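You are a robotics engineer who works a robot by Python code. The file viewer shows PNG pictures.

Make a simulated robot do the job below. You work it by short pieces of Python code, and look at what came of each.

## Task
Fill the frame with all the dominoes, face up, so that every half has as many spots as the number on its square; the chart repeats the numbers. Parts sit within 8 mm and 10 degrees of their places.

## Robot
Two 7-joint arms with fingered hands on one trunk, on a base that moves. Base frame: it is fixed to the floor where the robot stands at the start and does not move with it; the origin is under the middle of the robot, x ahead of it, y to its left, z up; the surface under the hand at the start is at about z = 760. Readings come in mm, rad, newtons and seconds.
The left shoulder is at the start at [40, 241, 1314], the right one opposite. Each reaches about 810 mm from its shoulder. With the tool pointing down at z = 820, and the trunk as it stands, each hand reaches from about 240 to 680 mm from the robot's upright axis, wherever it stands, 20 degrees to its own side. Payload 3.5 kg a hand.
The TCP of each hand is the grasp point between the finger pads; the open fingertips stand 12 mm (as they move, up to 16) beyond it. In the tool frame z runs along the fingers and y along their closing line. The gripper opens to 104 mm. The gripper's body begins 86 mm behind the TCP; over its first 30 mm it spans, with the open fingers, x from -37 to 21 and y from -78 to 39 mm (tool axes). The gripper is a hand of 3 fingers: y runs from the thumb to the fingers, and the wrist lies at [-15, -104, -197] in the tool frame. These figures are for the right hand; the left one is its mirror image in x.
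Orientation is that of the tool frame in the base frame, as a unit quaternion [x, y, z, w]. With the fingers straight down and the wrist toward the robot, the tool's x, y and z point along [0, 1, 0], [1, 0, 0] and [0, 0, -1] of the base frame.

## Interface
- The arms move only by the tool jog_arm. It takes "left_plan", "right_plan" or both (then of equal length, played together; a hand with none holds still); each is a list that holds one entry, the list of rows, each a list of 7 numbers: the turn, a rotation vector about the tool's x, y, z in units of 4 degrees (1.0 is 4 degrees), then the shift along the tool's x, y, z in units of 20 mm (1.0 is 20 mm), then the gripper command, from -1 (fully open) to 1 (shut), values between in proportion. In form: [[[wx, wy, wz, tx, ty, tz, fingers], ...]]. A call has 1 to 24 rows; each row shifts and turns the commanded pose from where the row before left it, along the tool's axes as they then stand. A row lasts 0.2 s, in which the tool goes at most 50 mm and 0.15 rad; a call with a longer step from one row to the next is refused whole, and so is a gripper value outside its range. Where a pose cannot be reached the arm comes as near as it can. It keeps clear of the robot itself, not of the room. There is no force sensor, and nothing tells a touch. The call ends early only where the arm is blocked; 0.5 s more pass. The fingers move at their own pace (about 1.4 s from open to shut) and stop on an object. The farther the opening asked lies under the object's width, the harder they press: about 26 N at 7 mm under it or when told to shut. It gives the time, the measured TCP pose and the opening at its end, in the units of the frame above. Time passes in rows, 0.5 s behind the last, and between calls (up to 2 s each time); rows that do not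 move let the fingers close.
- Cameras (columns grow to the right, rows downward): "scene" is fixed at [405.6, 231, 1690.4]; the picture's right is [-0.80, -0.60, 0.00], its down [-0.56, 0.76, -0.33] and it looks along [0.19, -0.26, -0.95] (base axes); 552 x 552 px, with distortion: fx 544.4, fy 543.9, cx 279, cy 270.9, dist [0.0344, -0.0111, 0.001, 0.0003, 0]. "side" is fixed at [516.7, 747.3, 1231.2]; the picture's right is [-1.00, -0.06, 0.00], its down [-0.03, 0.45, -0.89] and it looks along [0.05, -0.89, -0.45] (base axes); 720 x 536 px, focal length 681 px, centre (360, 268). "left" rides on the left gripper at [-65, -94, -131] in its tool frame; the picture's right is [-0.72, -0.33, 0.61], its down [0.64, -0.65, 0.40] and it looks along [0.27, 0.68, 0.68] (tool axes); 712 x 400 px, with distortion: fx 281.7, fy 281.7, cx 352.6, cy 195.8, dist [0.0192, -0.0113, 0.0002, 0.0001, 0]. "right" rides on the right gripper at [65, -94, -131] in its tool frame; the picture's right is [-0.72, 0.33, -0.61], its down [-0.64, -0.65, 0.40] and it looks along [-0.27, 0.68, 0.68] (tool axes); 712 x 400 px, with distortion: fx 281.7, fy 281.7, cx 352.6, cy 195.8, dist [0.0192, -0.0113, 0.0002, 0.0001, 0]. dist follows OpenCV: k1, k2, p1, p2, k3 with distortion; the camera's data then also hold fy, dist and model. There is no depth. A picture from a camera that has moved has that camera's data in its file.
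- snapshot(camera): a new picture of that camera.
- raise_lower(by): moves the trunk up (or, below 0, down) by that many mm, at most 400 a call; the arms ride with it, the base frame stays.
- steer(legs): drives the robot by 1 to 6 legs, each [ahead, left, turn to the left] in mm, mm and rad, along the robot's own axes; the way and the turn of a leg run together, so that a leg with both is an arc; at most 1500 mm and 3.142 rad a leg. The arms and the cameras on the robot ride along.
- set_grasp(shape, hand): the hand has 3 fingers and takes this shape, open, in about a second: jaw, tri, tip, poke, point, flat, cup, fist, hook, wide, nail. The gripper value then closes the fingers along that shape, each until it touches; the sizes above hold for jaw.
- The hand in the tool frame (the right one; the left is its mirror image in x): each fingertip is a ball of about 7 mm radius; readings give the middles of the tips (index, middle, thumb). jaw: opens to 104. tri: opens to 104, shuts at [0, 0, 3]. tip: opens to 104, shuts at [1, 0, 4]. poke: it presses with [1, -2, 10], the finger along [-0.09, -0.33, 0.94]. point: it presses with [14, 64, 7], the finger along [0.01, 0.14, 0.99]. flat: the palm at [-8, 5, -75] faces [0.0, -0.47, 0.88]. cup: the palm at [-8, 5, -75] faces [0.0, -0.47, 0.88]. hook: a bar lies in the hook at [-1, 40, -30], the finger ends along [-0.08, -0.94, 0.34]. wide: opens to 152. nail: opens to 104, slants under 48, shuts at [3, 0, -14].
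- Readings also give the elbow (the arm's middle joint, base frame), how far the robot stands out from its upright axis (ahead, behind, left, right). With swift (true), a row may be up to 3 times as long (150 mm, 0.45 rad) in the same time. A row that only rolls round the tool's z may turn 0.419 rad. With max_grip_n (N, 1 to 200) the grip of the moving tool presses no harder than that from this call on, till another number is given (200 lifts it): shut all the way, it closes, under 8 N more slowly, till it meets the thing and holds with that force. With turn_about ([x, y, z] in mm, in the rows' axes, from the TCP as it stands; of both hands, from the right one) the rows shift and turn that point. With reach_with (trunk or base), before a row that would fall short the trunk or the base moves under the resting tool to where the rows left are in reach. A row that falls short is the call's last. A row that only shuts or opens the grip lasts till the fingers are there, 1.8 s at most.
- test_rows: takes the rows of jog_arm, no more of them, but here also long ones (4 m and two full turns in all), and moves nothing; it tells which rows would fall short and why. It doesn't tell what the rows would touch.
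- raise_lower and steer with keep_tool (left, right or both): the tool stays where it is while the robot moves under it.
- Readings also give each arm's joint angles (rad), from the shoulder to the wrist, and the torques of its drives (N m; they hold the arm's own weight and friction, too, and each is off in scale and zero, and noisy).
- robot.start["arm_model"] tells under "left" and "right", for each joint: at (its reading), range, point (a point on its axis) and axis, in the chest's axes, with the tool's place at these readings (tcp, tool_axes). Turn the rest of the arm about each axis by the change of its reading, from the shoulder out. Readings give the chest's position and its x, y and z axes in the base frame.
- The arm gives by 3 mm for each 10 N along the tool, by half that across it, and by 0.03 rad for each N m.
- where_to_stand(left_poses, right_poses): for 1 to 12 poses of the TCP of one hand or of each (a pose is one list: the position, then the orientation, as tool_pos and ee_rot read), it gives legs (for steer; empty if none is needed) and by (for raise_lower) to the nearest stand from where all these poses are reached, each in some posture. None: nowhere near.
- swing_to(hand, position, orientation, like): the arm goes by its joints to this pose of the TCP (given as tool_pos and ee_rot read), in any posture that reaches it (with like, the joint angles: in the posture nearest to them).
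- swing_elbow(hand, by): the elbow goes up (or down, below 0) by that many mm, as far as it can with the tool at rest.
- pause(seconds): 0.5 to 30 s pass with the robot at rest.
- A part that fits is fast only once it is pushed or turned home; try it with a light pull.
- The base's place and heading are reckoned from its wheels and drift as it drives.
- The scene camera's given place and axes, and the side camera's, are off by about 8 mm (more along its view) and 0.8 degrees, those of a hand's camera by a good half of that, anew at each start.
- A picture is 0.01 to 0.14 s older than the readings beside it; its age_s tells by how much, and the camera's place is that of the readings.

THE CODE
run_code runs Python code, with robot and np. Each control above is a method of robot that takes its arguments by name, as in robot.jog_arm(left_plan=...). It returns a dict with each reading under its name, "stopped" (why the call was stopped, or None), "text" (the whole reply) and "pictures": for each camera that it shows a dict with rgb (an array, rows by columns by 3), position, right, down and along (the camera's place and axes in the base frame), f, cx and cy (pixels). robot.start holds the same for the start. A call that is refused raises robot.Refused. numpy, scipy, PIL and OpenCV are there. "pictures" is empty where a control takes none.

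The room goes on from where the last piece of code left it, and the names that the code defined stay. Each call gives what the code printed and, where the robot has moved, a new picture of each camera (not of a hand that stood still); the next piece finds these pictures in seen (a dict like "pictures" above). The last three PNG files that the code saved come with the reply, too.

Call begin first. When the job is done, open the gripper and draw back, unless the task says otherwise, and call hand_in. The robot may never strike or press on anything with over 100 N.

Request:
begin()

```text
The code runs in /workdir/runs/start0.
time: 0.0
left_tool_pos: [371.7, 173.2, 1055.5]
left_ee_rot: [0.707, 0.707, 0.001, 0.0]
left_gripper_width: 103.7
left_shape: jaw
left_fingertips: [[-5.8, 57.6, 2.8], [10.8, 59.6, 3.4], [0.4, -59.7, 1.8]]
left_joint angles: [0.206, -0.073, -0.213, 2.489, -0.183, -2.007, 0.077]
left_joint torques: [6.75, -1.49, -0.71, 3.81, -0.14, 0.63, 0.1]
left_elbow: [113.6, 211.9, 1017.6]
right_tool_pos: [428.6, -147.0, 981.8]
right_ee_rot: [0.707, 0.707, 0.0, 0.0]
right_gripper_width: 103.6
right_shape: jaw
right_fingertips: [[6.1, 58.6, 3.1], [-10.7, 59.7, 4.0], [0.2, -59.1, 1.5]]
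right_joint angles: [0.302, 0.269, -0.483, 2.159, 0.035, -1.682, 0.55]
right_joint torques: [6.99, 0.75, 1.45, 4.28, -0.4, 0.59, 0.09]
right_elbow: [136.2, -307.6, 1035.6]
trunk travel left (down, up): [-409.0, 345.0]
robot x, y, heading: [0.3, 0.5, 0.0]
stands out: [506.0, 240.0, 297.0, 374.0]
chest position: [20.8, -0.5, 1314.2]
chest axes: [[0.9984, 0.0, -0.0568], [0.0, 1.0, 0.0], [0.0568, 0.0, 0.9984]]
at 0 s; pictures: scene, right, left, side
```

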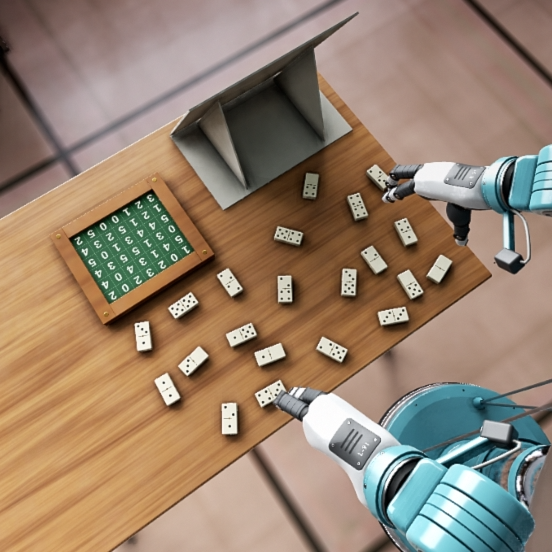

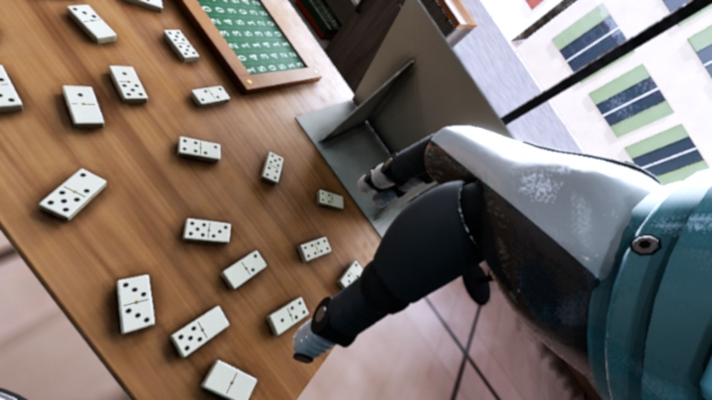

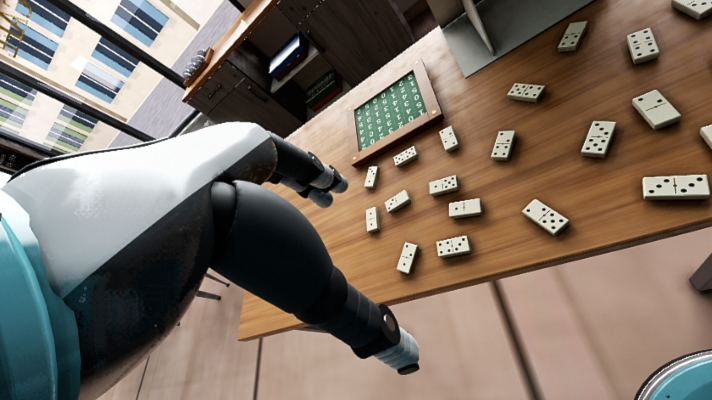

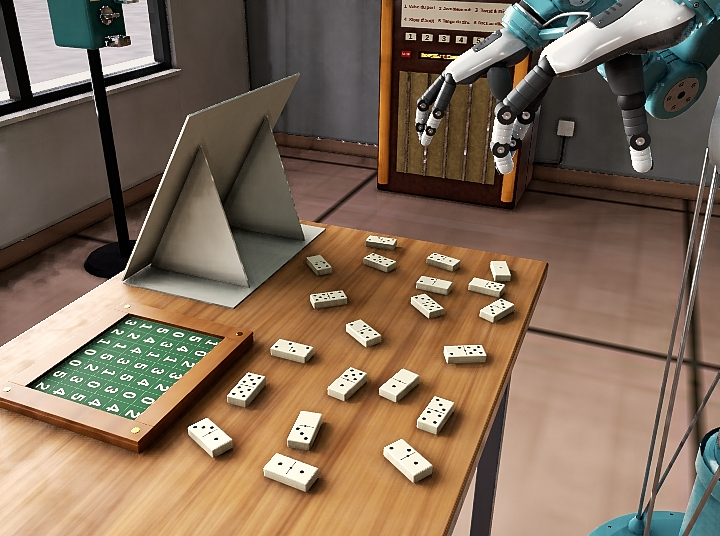

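```python
from PIL import Image
import cv2, os, json
print(robot.start.keys())
P=robot.start['pictures']
for k,v in P.items():
    print(k,{a:(b if a!='rgb' else b.shape) for a,b in v.items()})
def crop(img,x0,y0,x1,y1,s,name):
    im=Image.fromarray(img[y0:y1,x0:x1]).resize(((x1-x0)*s,(y1-y0)*s),Image.BICUBIC); im.save(name); return im
crop(P['scene']['rgb'],40,160,230,340,6,'a.png')
crop(P['scene']['rgb'],120,150,480,450,3,'b.png')
crop(P['side']['rgb'],0,290,270,470,4,'c.png')
print(robot.start['arm_model'])
```

```text
dict_keys(['stopped', 'text', 'time', 'left_tool_pos', 'left_ee_rot', 'left_gripper_width', 'left_shape', 'left_fingertips', 'left_joint angles', 'left_joint torques', 'left_elbow', 'right_tool_pos', 'right_ee_rot', 'right_gripper_width', 'right_shape', 'right_fingertips', 'right_joint angles', 'right_joint torques', 'right_elbow', 'trunk travel left (down, up)', 'robot x, y, heading', 'stands out', 'chest position', 'chest axes', 'pictures', 'arm_model'])
scene {'position': array([ 405.6,  231. , 1690.4]), 'right': array([-0.8032, -0.5957,  0.    ]), 'down': array([-0.5633,  0.7596, -0.3252]), 'along': array([ 0.1937, -0.2612, -0.9456]), 'f': 544.4, 'cx': 279.0, 'cy': 270.9, 'fy': 543.9, 'dist': array([ 0.0344, -0.0111,  0.001 ,  0.0003,  0.    ]), 'model': 'radial', 'age_s': 0.116, 'rgb': (552, 552, 3)}
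right {'position': array([ 335.6,  -81.9, 1115.2]), 'right': array([ 0.3257, -0.7185,  0.6146]), 'down': array([-0.6535, -0.6409, -0.4029]), 'along': array([ 0.6833, -0.2703, -0.6782]), 'f': 281.7, 'cx': 352.6, 'cy': 195.8, 'fy': 281.7, 'dist': array([ 0.0192, -0.0113,  0.0002,  0.0001,  0.    ]), 'model': 'radial', 'age_s': 0.052, 'rgb': (400, 712, 3)}
left {'position': array([ 277.9,  107.2, 1187.3]), 'right': array([-0.326 , -0.72  , -0.6128]), 'down': array([-0.6532,  0.64  , -0.4046]), 'along': array([ 0.6833,  0.2684, -0.679 ]), 'f': 281.7, 'cx': 352.6, 'cy': 195.8, 'fy': 281.7, 'dist': array([ 0.0192, -0.0113,  0.0002,  0.0001,  0.    ]), 'model': 'radial', 'age_s': 0.025, 'rgb': (400, 712, 3)}
side {'position': array([ 516.7,  747.3, 1231.2]), 'right': array([-0.9985, -0.0556,  0.    ]), 'down': array([-0.0253,  0.453 , -0.8911]), 'along': array([ 0.0496, -0.8897, -0.4538]), 'f': 680.8, 'cx': 360.0, 'cy': 268.0, 'age_s': 0.068, 'rgb': (536, 720, 3)}
{'left': {'at': [0.20647, -0.07418, -0.21363, 2.48919, -0.18274, -2.00748, 0.07679], 'range': [[-1.15192, 2.96706], [-0.40143, 2.56563], [-2.56563, 2.56563], [0.03491, 2.51327], [-2.86234, 2.86234], [-2.00713, 2.00713], [-3.00197, 3.00197]], 'point': [[20.0, 173.5, 0.0], [20.0, 240.5, 0.0], [38.5, 233.8, -88.3], [109.0, 212.1, -288.2], [171.5, 199.8, -219.5], [250.3, 186.7, -47.9], [285.8, 186.7, -89.9]], 'axis': [[0.0, -1.0, 0.0], [0.9788, 0.0, 0.205], [-0.2044, 0.074, 0.9761], [-0.2223, -0.9746, 0.0274], [-0.4163, 0.0695, -0.9066], [-0.0584, -0.9971, -0.0496], [-0.6462, -0.0001, 0.7632]], 'slides': [False, False, False, False, False, False, False], 'tcp': [365.7, 171.6, -238.9], 'tool_axes': [[-0.0001, 1.0, 0.0], [0.9984, 0.0001, 0.0568], [0.0568, 0.0001, -0.9984]]}, 'right': {'at': [0.30142, 0.26878, -0.48346, 2.15915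, 0.03543, -1.6818, 0.55048], 'range': [[-1.15192, 2.96706], [-0.40143, 2.56563], [-2.56563, 2.56563], [0.03491, 2.51327], [-2.86234, 2.86234], [-2.00713, 2.00713], [-3.00197, 3.00197]], 'point': [[20.0, -173.5, 0.0], [20.0, -240.5, 0.0], [45.9, -264.5, -83.3], [131.7, -307.7, -273.5], [203.8, -260.6, -236.9], [312.7, -162.1, -117.4], [348.2, -162.1, -159.3]], 'axis': [[0.0, -1.0, 0.0], [-0.9549, 0.0, -0.2969], [0.2863, -0.2655, -0.9206], [0.3741, -0.8536, 0.3625], [0.5749, 0.5201, 0.6316], [0.3997, -0.8521, 0.3379], [0.6458, 0.0001, -0.7635]], 'slides': [False, False, False, False, False, False, False], 'tcp': [428.0, -147.0, -308.4], 'tool_axes': [[-0.0003, 1.0, -0.0001], [0.9984, 0.0003, 0.0563], [0.0563, -0.0001, -0.9984]]}}
at 0 s; pictures: a.png, b.png, c.png
```

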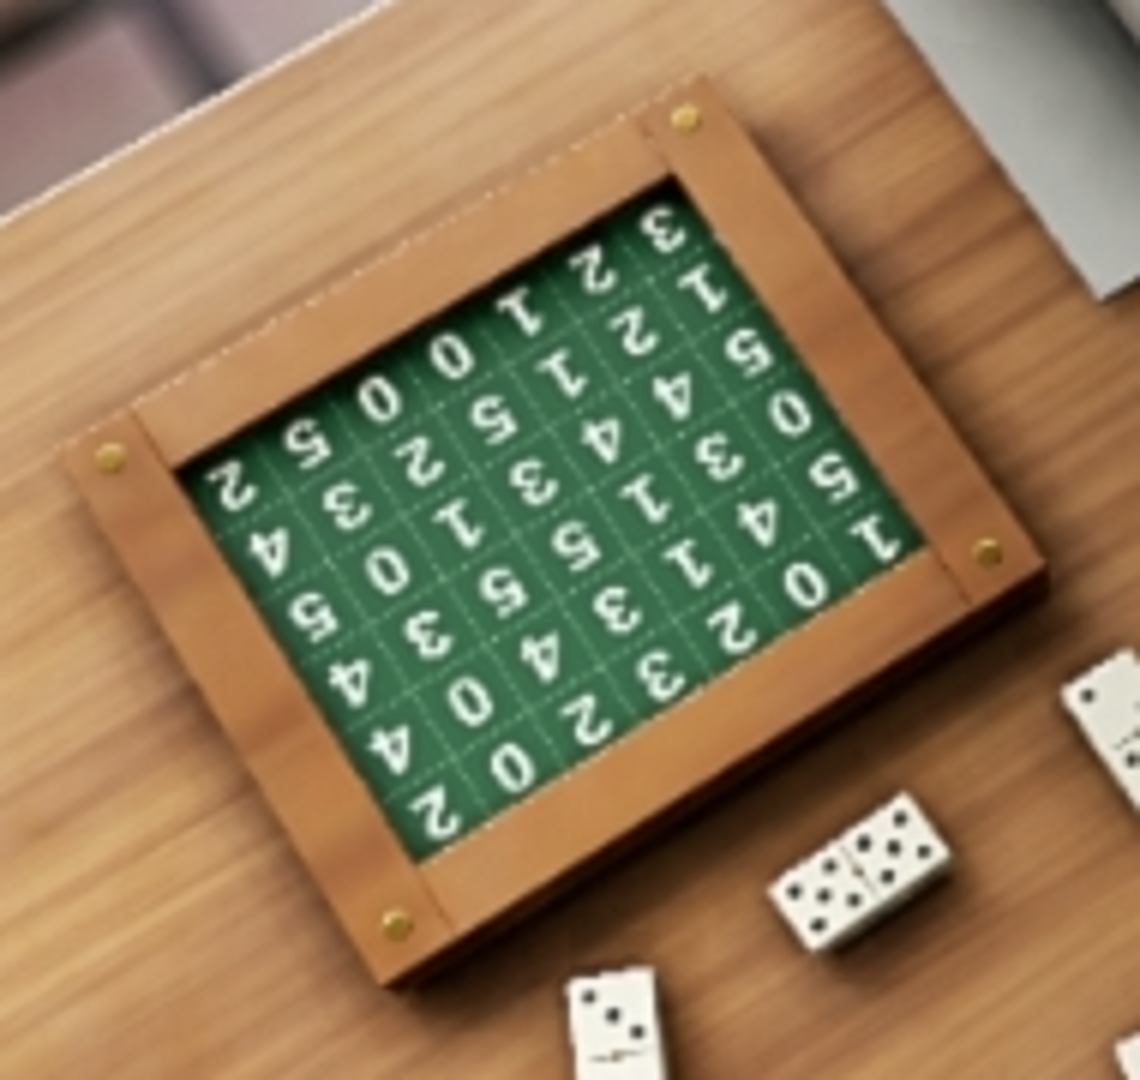

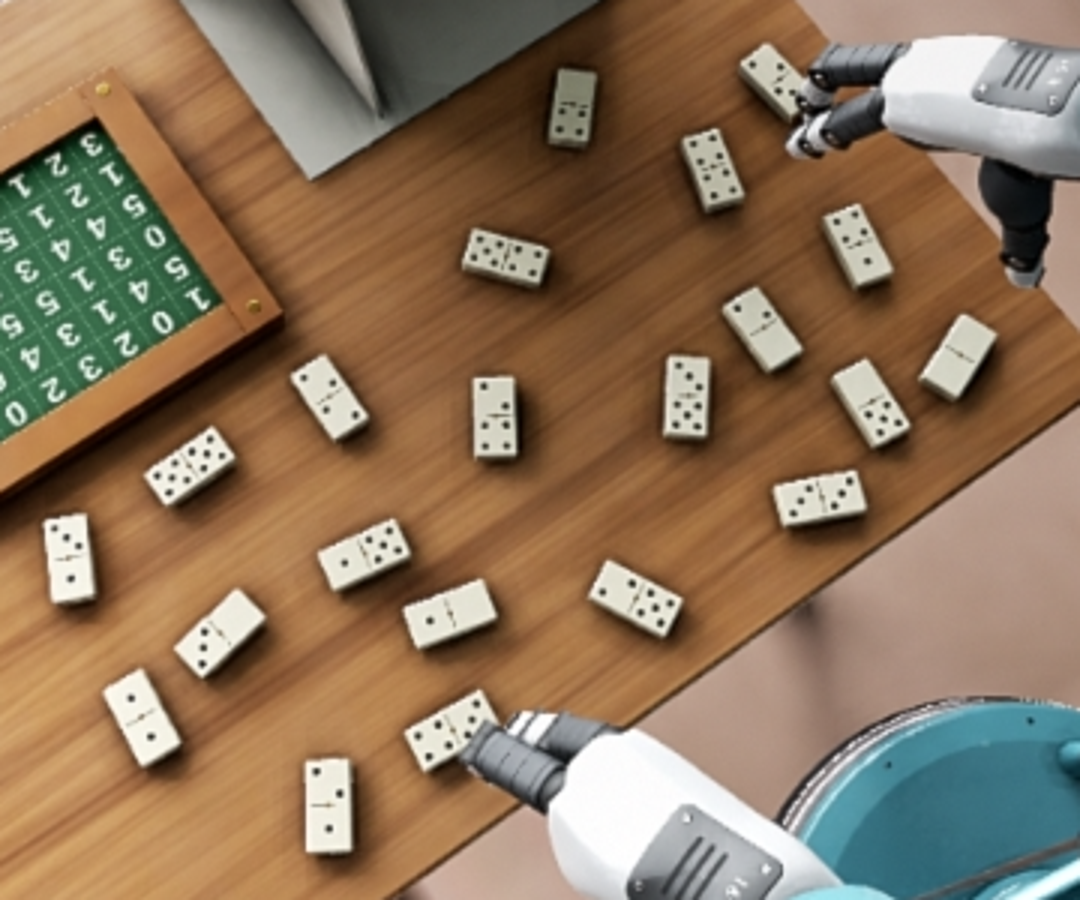

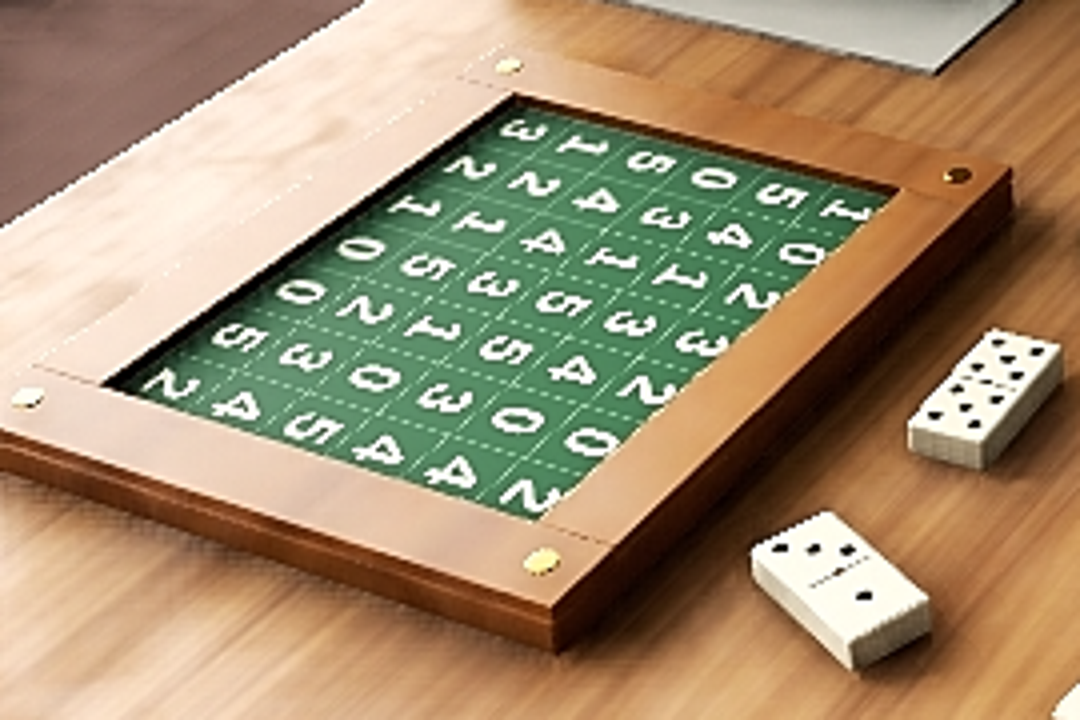

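```python
G=[[2,5,0,0,1,2,3],[4,3,2,5,1,2,1],[5,0,1,3,4,4,5],[4,3,5,5,1,3,0],[4,0,4,3,1,4,5],[2,0,2,3,2,0,1]]
sols=[]
def solve(cov,used,cur):
    for r in range(6):
        for c in range(7):
            if (r,c) not in cov:
                for dr,dc in((0,1),(1,0)):
                    r2,c2=r+dr,c+dc
                    if r2<6 and c2<7 and (r2,c2) not in cov:
                        k=tuple(sorted((G[r][c],G[r2][c2])))
                        if k not in used:
                            solve(cov|{(r,c),(r2,c2)},used|{k},cur+[((r,c),(r2,c2))])
                return
    sols.append(cur)
solve(frozenset(),frozenset(),[])
print(len(sols))
for s in sols:
    L=[[' ']*7 for _ in range(6)]
    for i,(a,b) in enumerate(s):
        L[a[0]][a[1]]=L[b[0]][b[1]]=chr(65+i)
    print('\n'.join(' '.join(f'{L[r][c]}{G[r][c]}' for c in range(7)) for r in range(6)));print()

def camR(c): return np.array([c['right'],c['down'],c['along']],float)
def camK(c): return np.array([[c['f'],0,c['cx']],[0,c.get('fy',c['f']),c['cy']],[0,0,1.]])
def proj(c,X):
    X=np.asarray(X,float); sh=X.shape
    Y=(X.reshape(-1,3)-c['position'])@camR(c).T
    x=Y[:,0]/Y[:,2]; y=Y[:,1]/Y[:,2]
    d=c.get('dist')
    if d is not None:
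        r2=x*x+y*y; k=1+d[0]*r2+d[1]*r2*r2+d[4]*r2**3
        x,y=x*k+2*d[2]*x*y+d[3]*(r2+2*x*x), y*k+d[2]*(r2+2*y*y)+2*d[3]*x*y
        bad=(r2>3.5)|(Y[:,2]<=0); x=np.where(bad,-50,x)
    return np.stack([c['f']*x+c['cx'],c.get('fy',c['f'])*y+c['cy']],-1).reshape(sh[:-1]+(2,))
def ray(c,uv):
    uv=np.asarray(uv,float).reshape(-1,1,2)
    d=c.get('dist'); 
    n=cv2.undistortPoints(uv,camK(c),None if d is None else np.array(d)).reshape(-1,2)
    return np.c_[n,np.ones(len(n))]@camR(c)
def back(c,uv,z):
    r=ray(c,uv); t=(z-c['position'][2])/r[:,2]
    return c['position']+r*t[:,None]
def topview(c,z,x0,x1,y0,y1,s):
    # image up = +x, image left = +y
    xs=x1-(np.arange(int((x1-x0)*s))+.5)/s; ys=y1-(np.arange(int((y1-y0)*s))+.5)/s
    X,Y=np.meshgrid(xs,ys,indexing='ij')
    uv=proj(c,np.stack([X,Y,np.full_like(X,z)],-1)).astype(np.float32)
    return cv2.remap(c['rgb'],uv[...,0],uv[...,1],cv2.INTER_CUBIC)
def gridded(im,x1,y1,s,step=50):
    im=im.copy(); H,W=im.shape[:2]
    for x in range(int(x1//step*step),int(x1-H/s),-step):
        v=int((x1-x)*s); cv2.line(im,(0,v),(W,v),(0,255,255),1); cv2.putText(im,str(x),(2,v-2),0,0.45,(255,255,0),1)
    for y in range(int(y1//step*step),int(y1-W/s),-step):
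        u=int((y1-y)*s); cv2.line(im,(u,0),(u,H),(0,255,255),1); cv2.putText(im,str(y),(u+2,12),0,0.45,(255,255,0),1)
    return im
def save(im,n): Image.fromarray(im).save(n)
save(gridded(topview(P['scene'],770,250,900,-400,450,1.4),900,450,1.4),'a.png')
save(gridded(topview(P['side'],770,250,900,-400,450,1.4),900,450,1.4),'b.png')
save(gridded(topview(P['left'],770,250,900,-400,450,1.4),900,450,1.4),'c.png')
```

```text
1
A2 A5 B0 B0 C1 D2 E3
F4 G3 G2 H5 C1 D2 E1
F5 I0 I1 H3 J4 K4 L5
M4 N3 O5 O5 J1 K3 L0
M4 N0 P4 Q3 R1 S4 T5
U2 U0 P2 Q3 R2 S0 T1
at 0 s; pictures: a.png, b.png, c.png
```

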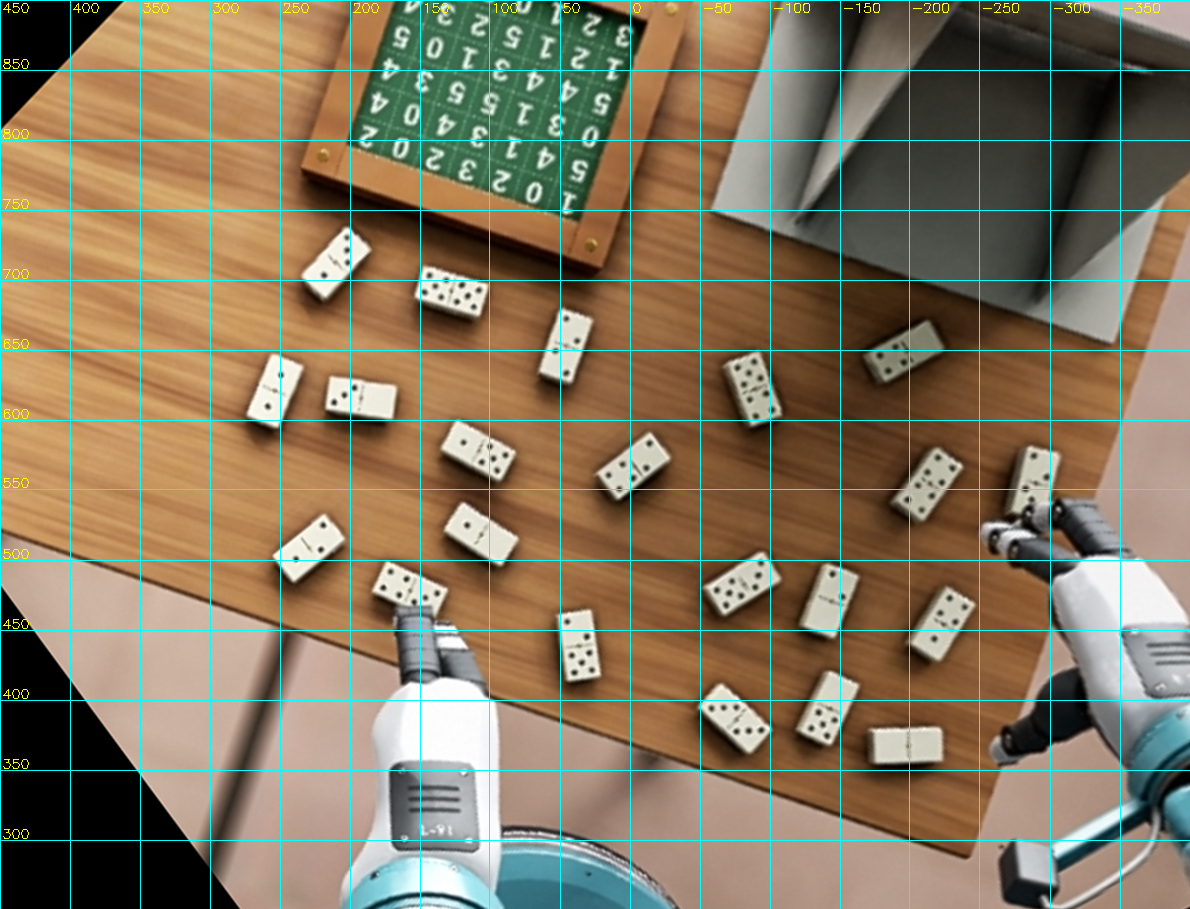

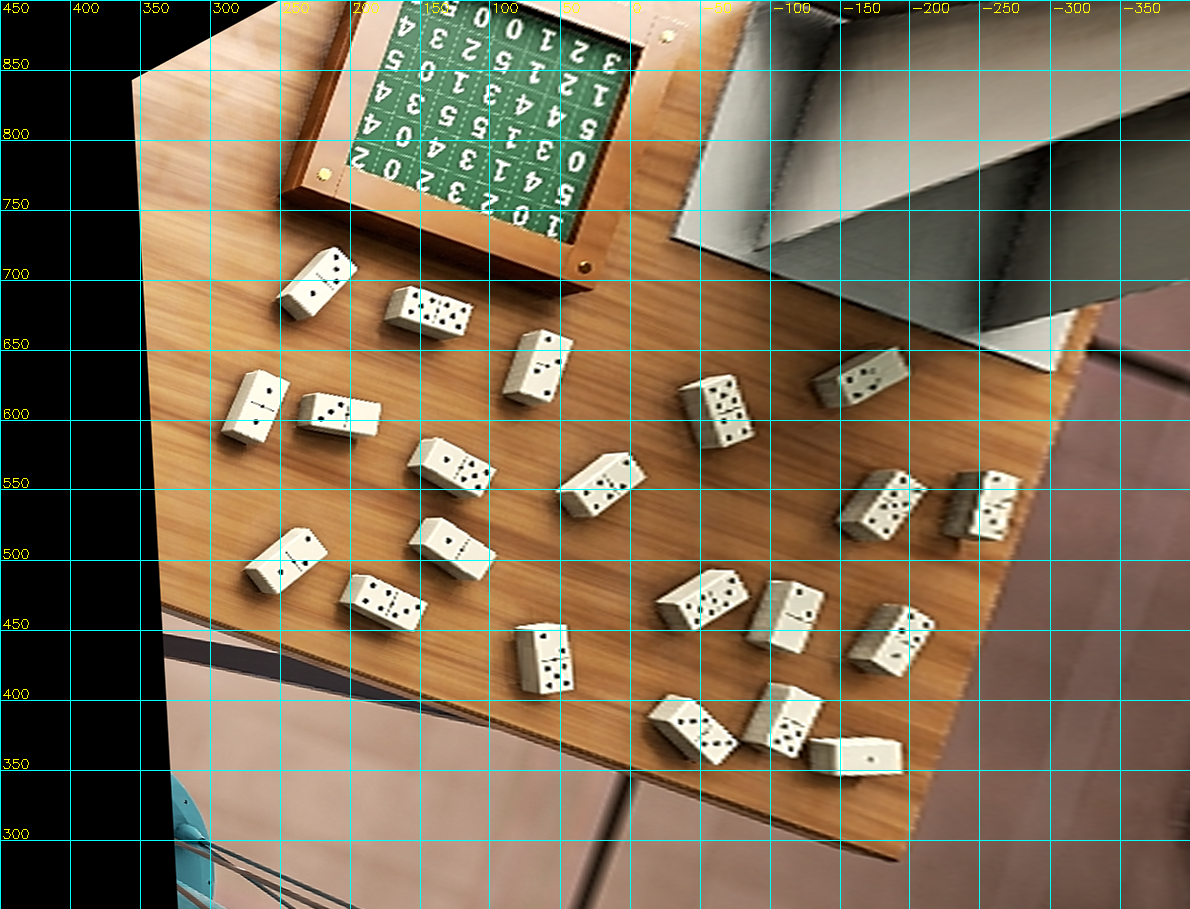

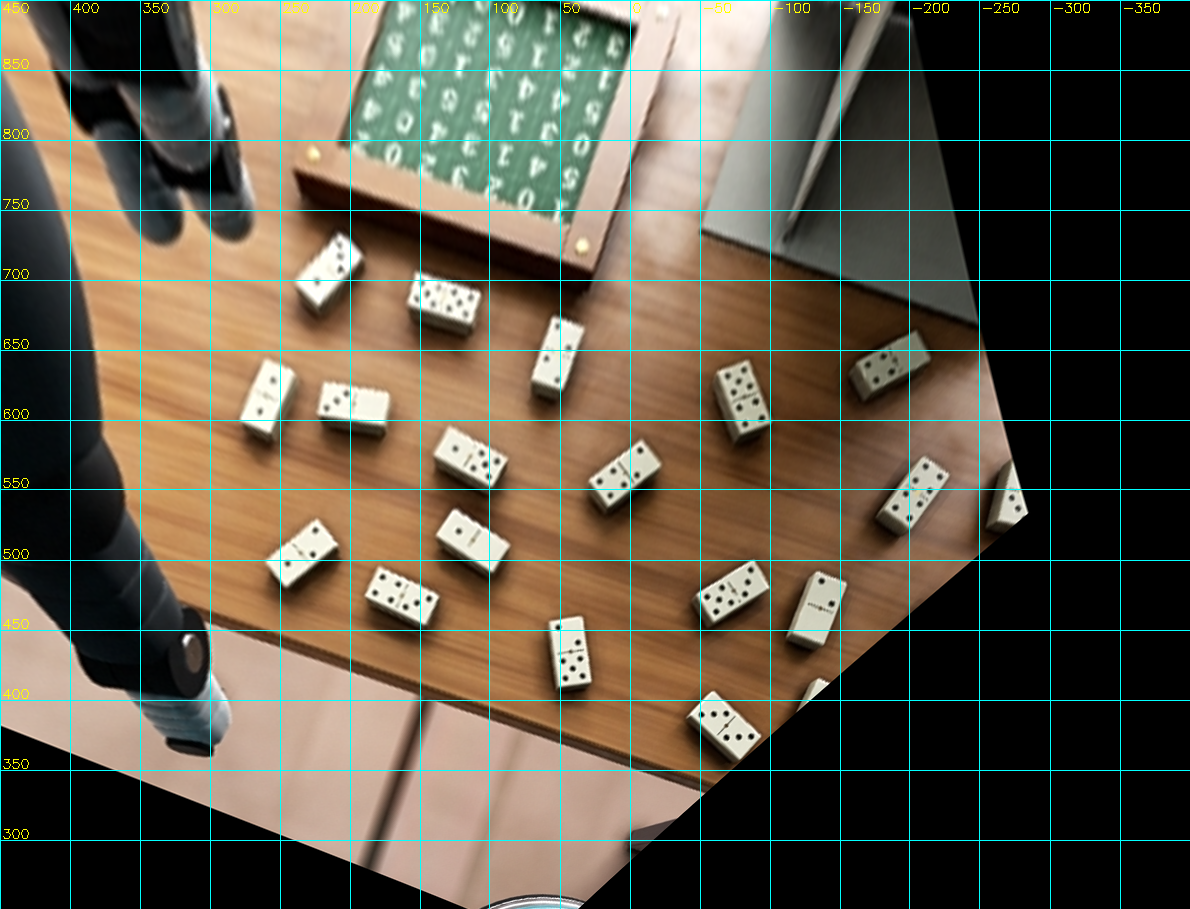

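```python
import time
from scipy.spatial.transform import Rotation as Rot
SOL=sols[0]
last=dict(robot.start)
def upd(r):
    global last
    last=r; return r
def Rdown(yaw_deg,tilt=0):
    # tool y points along heading yaw; tilt>0 leans the fingers forward (about tool x)
    R0=Rot.from_matrix(np.array([[0,1,0],[1,0,0],[0,0,-1.]]).T)
    return Rot.from_euler('z',yaw_deg,degrees=True)*R0*Rot.from_euler('x',-tilt,degrees=True)
def pose(h,r=None):
    r=r or last
    return np.array(r[h+'_tool_pos'],float),Rot.from_quat(r[h+'_ee_rot'])
def P7(p,R): return [float(x) for x in p]+[float(x) for x in R.as_quat()]
for h in('left','right'):
  for pts in ([(930,160),(880,0),(750,40),(795,200)],[(930,160),(880,0),(750,40),(795,200),(700,210),(620,255),(510,230),(370,-200),(550,-290),(440,40)]):
    ps=[P7((x,y,775),Rdown(-17)) for x,y in pts]
    try:
        r=robot.where_to_stand(**{h+'_poses':ps}); print(h,r['text'])
    except Exception as e: print(h,e)
r=upd(robot.set_grasp(shape='nail',hand='left')); print(r['text'])
```

```text
left legs: [[300.0, 75.0, 0.0], [0.0, 0.0, -0.262]]
by: -200.0
left legs: [[150.0, 150.0, 0.0], [0.0, 0.0, -1.571]]
by: -100.0
right legs: [[300.0, 300.0, 0.0]]
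by: -200.0
right legs: [[150.0, 150.0, 0.0], [0.0, 0.0, 1.047]]
by: -100.0
time: 0.9
left_tool_pos: [371.7, 173.2, 1055.5]
left_ee_rot: [0.707, 0.707, 0.001, 0.0]
left_gripper_width: 103.1
left_shape: nail
left_fingertips: [[-1.2, 57.9, 3.3], [9.2, -2.6, -42.8], [0.4, -59.7, 1.8]]
left_joint angles: [0.206, -0.075, -0.213, 2.489, -0.183, -2.007, 0.077]
left_joint torques: [6.76, -1.37, -0.81, 3.89, -0.14, 0.61, 0.08]
left_elbow: [113.6, 211.9, 1017.6]
right_tool_pos: [428.5, -146.9, 981.8]
right_ee_rot: [0.707, 0.707, 0.0, 0.0]
right_gripper_width: 103.6
right_shape: jaw
right_fingertips: [[6.1, 58.6, 3.1], [-10.7, 59.7, 4.0], [0.2, -59.1, 1.5]]
right_joint angles: [0.302, 0.269, -0.483, 2.159, 0.035, -1.682, 0.55]
right_joint torques: [7.19, 0.88, 1.18, 4.44, -0.41, 0.62, 0.13]
right_elbow: [136.2, -307.6, 1035.6]
trunk travel left (down, up): [-409.0, 345.0]
robot x, y, heading: [0.3, 0.5, 0.0]
stands out: [506.0, 240.0, 297.0, 374.0]
chest position: [20.8, -0.5, 1314.2]
chest axes: [[0.9984, 0.0, -0.0568], [0.0, 1.0, 0.0], [0.0568, 0.0, 0.9984]]
at 1 s; pictures: scene, side
```

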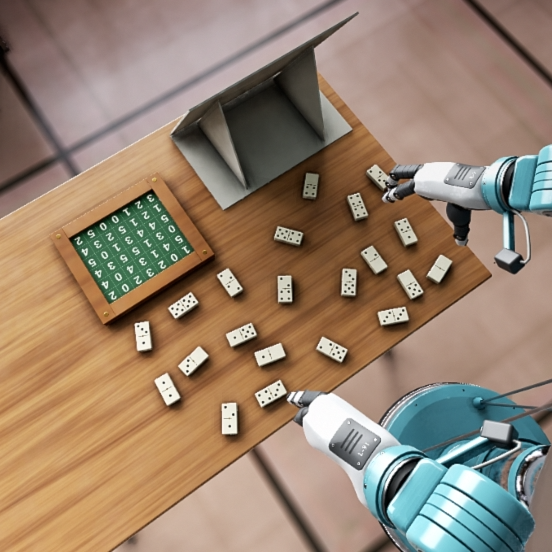

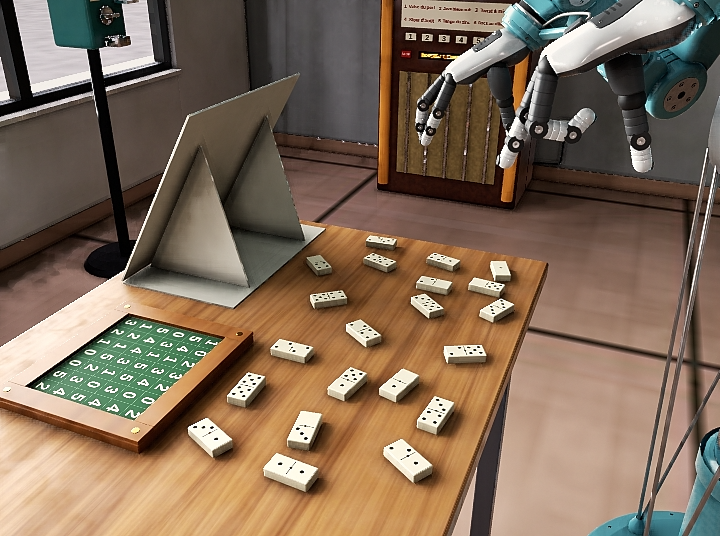

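```python
from scipy.spatial.transform import Slerp
GR={'left':-1.0,'right':-1.0}
def rows_between(p0,R0,p1,R1,g,step=40,astep=0.13,n=None):
    d=np.linalg.norm(p1-p0); rv=(R0.inv()*R1).as_rotvec(); a=np.linalg.norm(rv)
    if n is None: n=max(1,int(np.ceil(max(d/step,a/astep)-1e-9)))
    rows=[]; R=R0
    for i in range(n):
        t=R.inv().apply((p1-p0)/n)
        rows.append([float(x) for x in np.degrees(rv/n)/4]+[float(x) for x in t/20]+[float(g)])
        R=R*Rot.from_rotvec(rv/n)
    return rows
def jog(h,rows,**kw):
    r=None
    for i in range(0,len(rows),24):
        r=upd(robot.jog_arm(**{h+'_plan':[rows[i:i+24]]},**kw))
        GR[h]=rows[min(i+23,len(rows)-1)][6]
        if r['stopped']: print('STOPPED',r['stopped']); break
    return r
def move(h,p,R=None,g=None,step=40,astep=0.13,**kw):
    p0,R0=pose(h); R=R0 if R is None else R; g=GR[h] if g is None else g
    return jog(h,rows_between(p0,R0,np.array(p,float),R,g,step,astep),**kw)
def grip(h,g,**kw): return jog(h,[[0,0,0,0,0,0,float(g)]],**kw)
r=move('left',(500,400,1060),Rdown(0)); print(r['text'])
ims=[]
for g in (-0.2,0.1,0.3,0.55,0.8,1.0):
    r=grip('left',g,max_grip_n=10); print(g,r['left_gripper_width'],r['left_fingertips'],r['left_tool_pos'],r['left_ee_rot'])
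    c=r['pictures']['side']; u,v=proj(c,r['left_tool_pos']).astype(int)
    ims.append(cv2.resize(c['rgb'][max(0,v-140):v+60,u-110:u+110],None,fx=2,fy=2,interpolation=cv2.INTER_CUBIC))
save(np.vstack([np.hstack(ims[:3]),np.hstack(ims[3:])]),'a.png')
```

```text
time: 2.9
left_tool_pos: [499.9, 399.8, 1060.4]
left_ee_rot: [0.708, 0.706, -0.001, 0.0]
left_gripper_width: 104.1
left_shape: nail
left_fingertips: [[0.2, 57.2, 1.6], [9.1, -3.7, -46.8], [0.0, -59.4, 1.6]]
left_joint angles: [0.499, 0.45, 0.232, 1.824, 0.485, -1.698, -0.091]
left_joint torques: [10.0, 5.11, 1.51, 4.36, -0.08, 0.68, 0.09]
left_elbow: [181.5, 377.6, 1081.1]
right_tool_pos: [428.4, -147.1, 981.8]
right_ee_rot: [0.707, 0.707, 0.0, 0.0]
right_gripper_width: 103.6
right_shape: jaw
right_fingertips: [[6.1, 58.6, 3.1], [-10.7, 59.7, 4.0], [0.2, -59.1, 1.5]]
right_joint angles: [0.302, 0.269, -0.483, 2.159, 0.035, -1.682, 0.55]
right_joint torques: [7.09, 0.43, 1.46, 4.41, -0.35, 0.53, 0.09]
right_elbow: [133.5, -306.8, 1035.0]
left joints allow a turn about the tool's z of: [2.094, -2.967]
trunk travel left (down, up): [-409.0, 345.0]
robot x, y, heading: [0.3, 0.5, 0.0]
stands out: [568.0, 240.0, 458.0, 374.0]
chest position: [20.7, -0.7, 1313.9]
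chest axes: [[0.9984, 0.0, -0.0568], [0.0, 1.0, 0.0002], [0.0568, -0.0002, 0.9984]]
-0.2 61.8 [[0.4, 37.3, -4.6], [9.1, -3.7, -46.8], [0.3, -39.7, -3.6]] [499.9, 399.3, 1060.2] [0.707, 0.707, 0.001, 0.0]
Traceback (most recent call last):
  File "code4", line 28, in <module>
    c=r['pictures']['side']; u,v=proj(c,r['left_tool_pos']).astype(int)
      ~~~~~~~~~~~~~^^^^^^^^
KeyError: 'side'
at 4 s; pictures: scene, left, side
```

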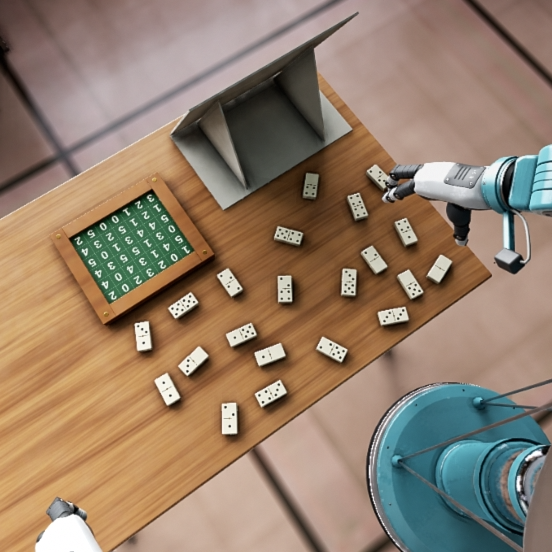

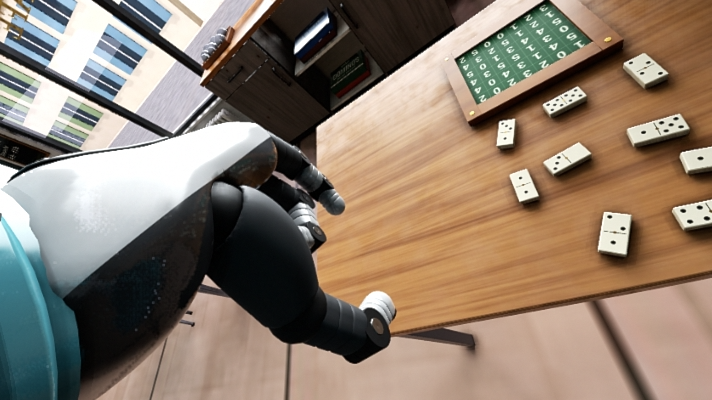

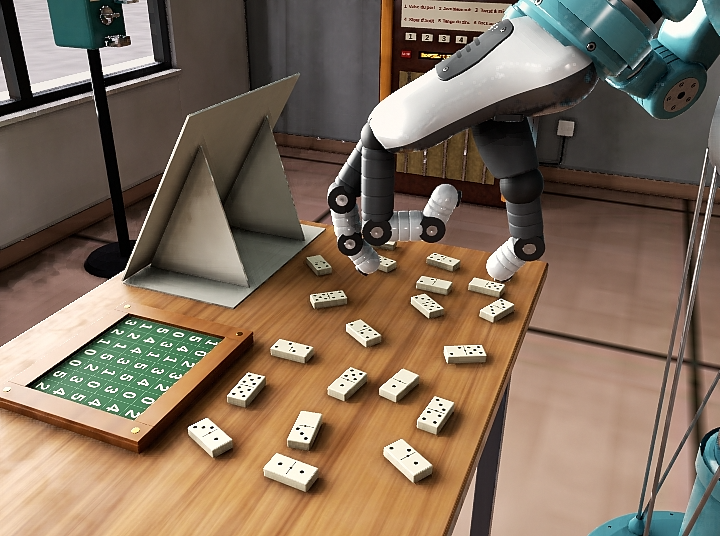

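```python
print(last['pictures'].keys())
def snap(cam):
    r=robot.snapshot(camera=cam); return r['pictures'][cam]
r=move('left',(530,540,1130),Rdown(0)); print(r['left_tool_pos'],r['left_ee_rot'])
def study(gs,name):
    ims=[]
    for g in gs:
        r=grip('left',g,max_grip_n=10); print(g,r['left_gripper_width'],r['left_fingertips'],r['left_tool_pos'],r['left_ee_rot'])
        c=snap('side'); u,v=proj(c,r['left_tool_pos']).astype(int)
        ims.append(cv2.resize(c['rgb'][max(0,v-190):v+60,u-180:u+180],None,fx=1.5,fy=1.5,interpolation=cv2.INTER_CUBIC))
    save(np.vstack([np.hstack(ims[:2]),np.hstack(ims[2:4]),np.hstack(ims[4:])]),name)
study((-0.1,0.1,0.35,0.55,0.8,1.0),'a.png')
upd(robot.set_grasp(shape='tip',hand='left')); GR['left']=-1
study((-0.1,0.1,0.35,0.55,0.8,1.0),'b.png')
```

```text
dict_keys([])
[528.1, 539.2, 1131.0] [0.707, 0.707, -0.001, 0.0]
-0.1 58.2 [[-0.2, 28.8, -6.1], [9.6, -3.6, -50.9], [-0.9, -30.3, -6.6]] [528.2, 538.8, 1130.5] [0.707, 0.707, 0.001, 0.0]
0.1 40.4 [[-2.2, 25.9, -14.4], [9.1, -4.2, -50.2], [-0.2, -26.6, -14.5]] [528.2, 538.8, 1130.5] [0.707, 0.707, 0.001, 0.0]
0.35 32.3 [[-2.6, 21.6, -13.4], [8.7, -3.1, -47.9], [-1.9, -24.2, -14.7]] [528.2, 538.8, 1130.5] [0.707, 0.707, 0.001, 0.0]
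0.55 22.9 [[-2.8, 19.3, -13.7], [8.7, -3.1, -47.9], [-2.0, -19.6, -15.4]] [528.2, 538.8, 1130.5] [0.707, 0.707, 0.001, 0.0]
0.8 11.4 [[-3.9, 12.4, -13.8], [9.6, -3.8, -47.2], [-3.1, -11.9, -16.6]] [528.2, 538.8, 1130.5] [0.707, 0.707, 0.001, 0.0]
1.0 0.2 [[-3.9, 3.7, -13.1], [9.6, -3.8, -47.2], [-2.8, -7.1, -14.9]] [528.2, 538.8, 1130.5] [0.707, 0.707, 0.001, 0.0]
-0.1 57.0 [[-0.2, 34.7, 4.3], [9.6, -3.8, -47.2], [0.1, -37.0, 3.5]] [528.2, 538.8, 1130.5] [0.707, 0.707, 0.001, 0.0]
0.1 46.8 [[-0.5, 30.8, 4.1], [9.6, -3.8, -47.2], [0.5, -30.6, 3.0]] [528.2, 538.8, 1130.5] [0.707, 0.707, 0.001, 0.0]
0.35 33.0 [[0.3, 23.7, 4.0], [8.9, -3.4, -48.4], [0.7, -25.4, 2.8]] [528.2, 538.8, 1130.5] [0.707, 0.707, 0.001, 0.0]
0.55 23.8 [[-1.0, 13.2, 2.5], [8.7, -4.4, -49.6], [-0.9, -16.9, 2.0]] [528.2, 538.8, 1130.5] [0.707, 0.707, 0.001, 0.0]
0.8 12.2 [[-1.3, 8.3, 1.5], [8.9, -3.9, -47.7], [-0.3, -8.8, 1.4]] [528.2, 538.8, 1130.5] [0.707, 0.707, 0.001, 0.0]
1.0 0.0 [[-0.7, 5.2, 4.0], [9.5, -4.1, -49.2], [0.4, -5.3, 2.8]] [528.2, 538.8, 1130.5] [0.707, 0.707, 0.001, 0.0]
at 20 s; pictures: scene, left, side, a.png, b.png
```

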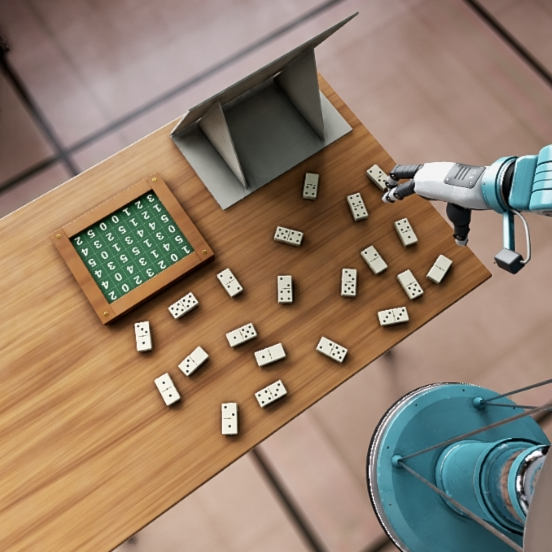

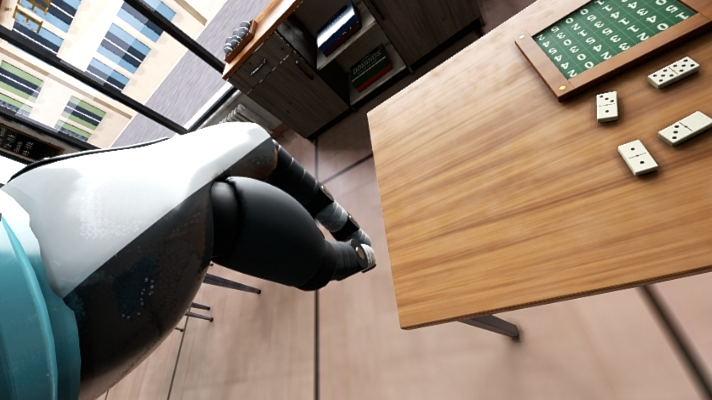

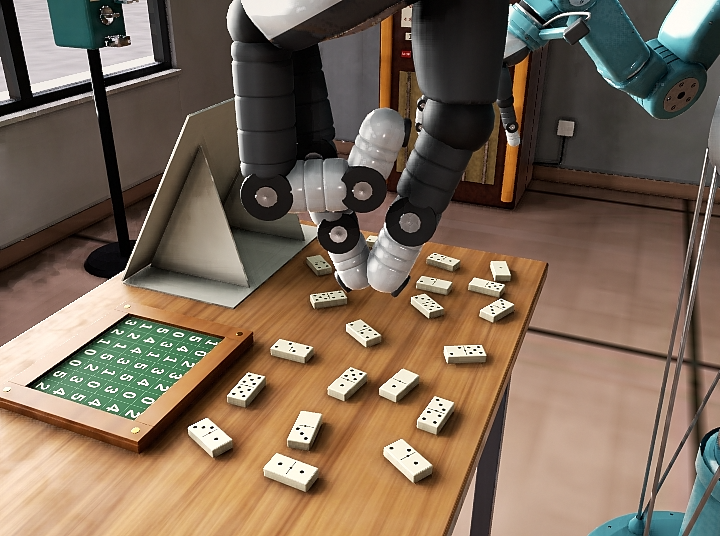

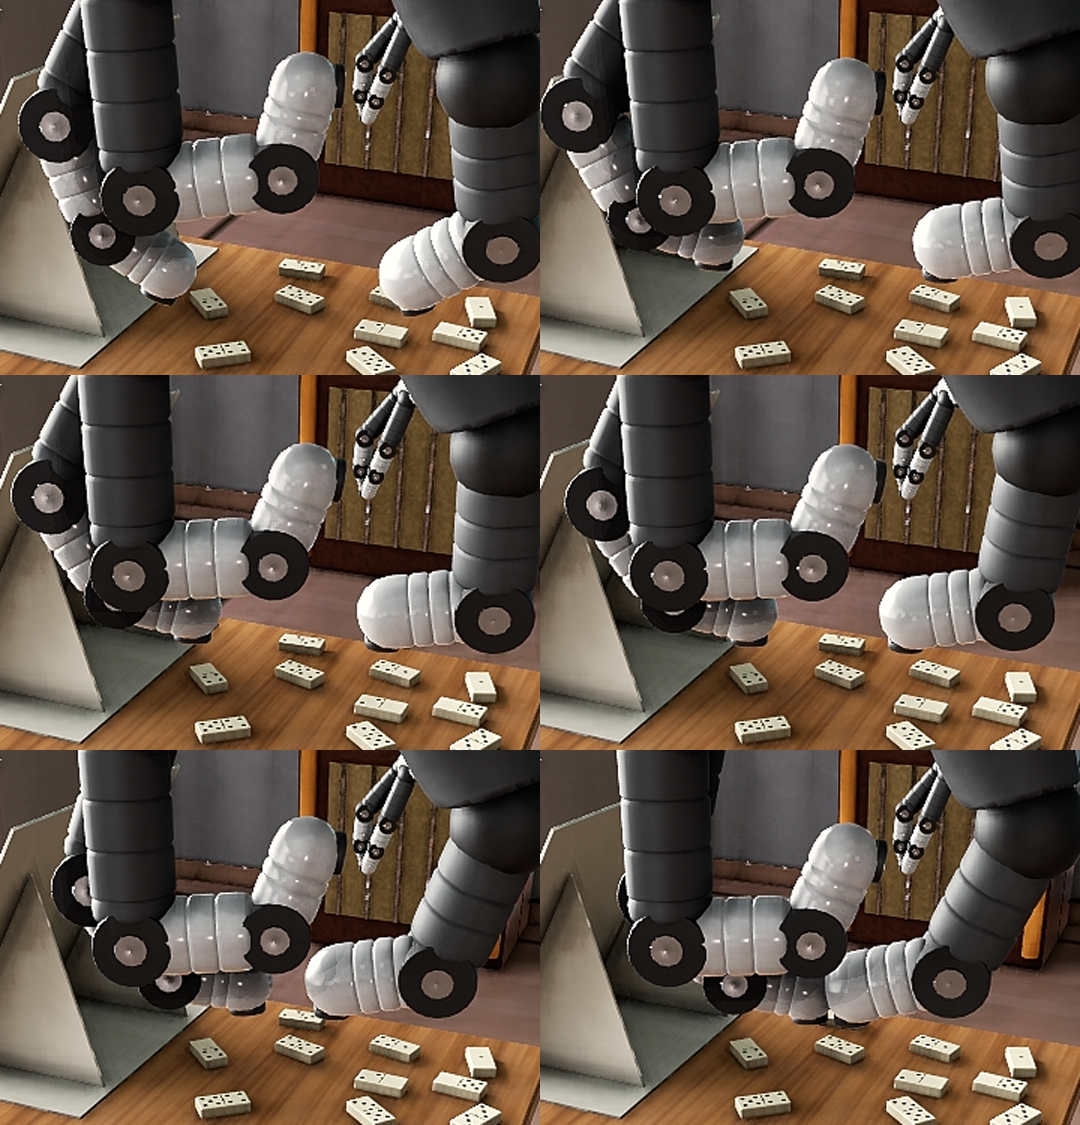

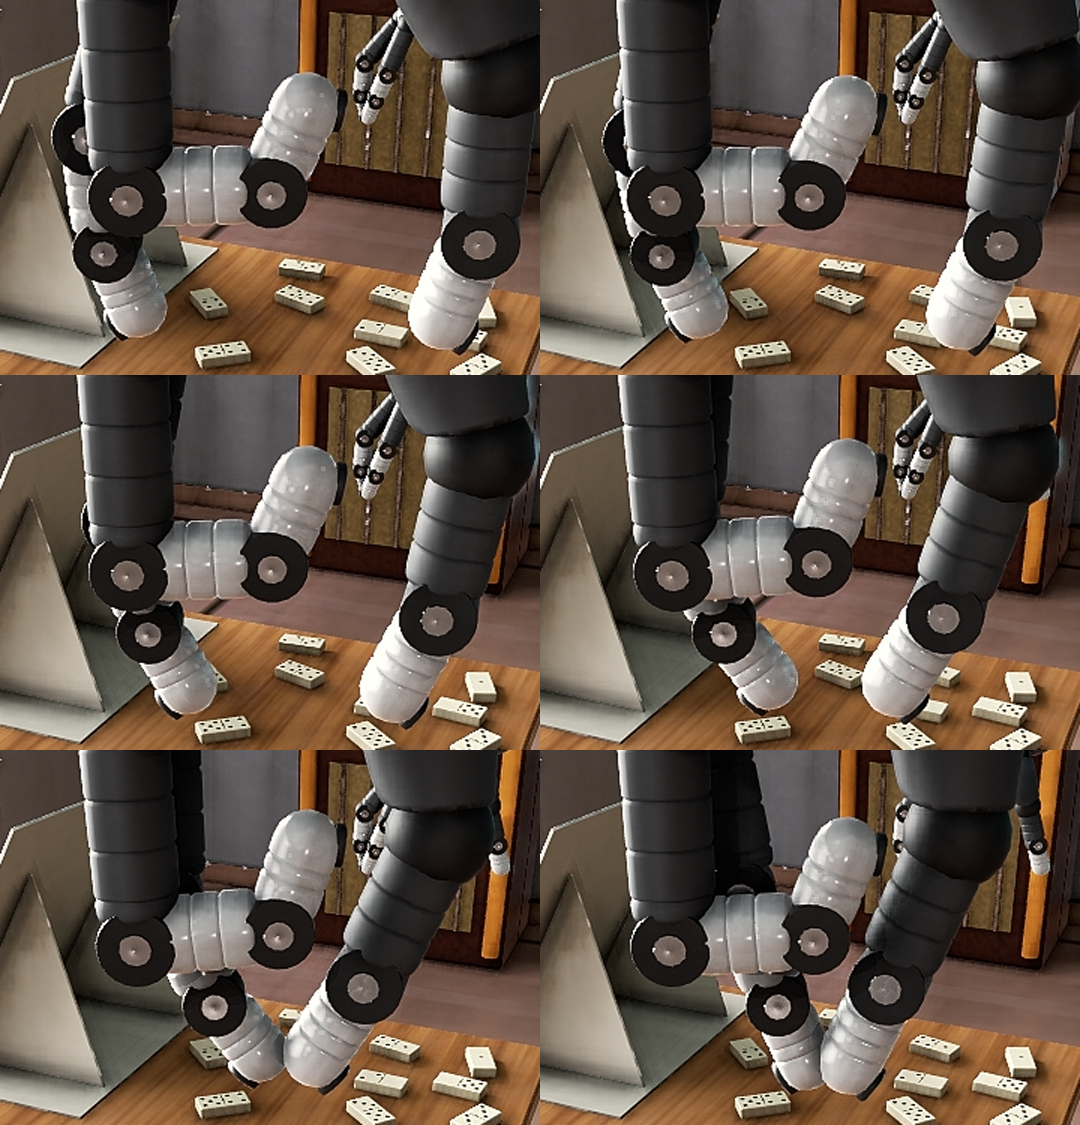

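```python
r=move('left',(330,400,1050),Rdown(-20),g=-1); print(r['left_tool_pos'],r['left_ee_rot'])
p0,R0=pose('left')
rows=rows_between(p0,R0,np.array((250,430,830.)),Rdown(-40,25),-1)
print(robot.test_rows(left_plan=[rows])['text'])
```

```text
[330.6, 403.0, 1050.3] [0.819, 0.574, -0.002, 0.001]
every row is in reach
left fingertips at the last pose, as now bent (base frame): [[292.0, 393.0, 852.0], [239.0, 449.0, 871.0], [209.0, 462.0, 804.0]]
at 22 s; pictures: scene, left, side
```

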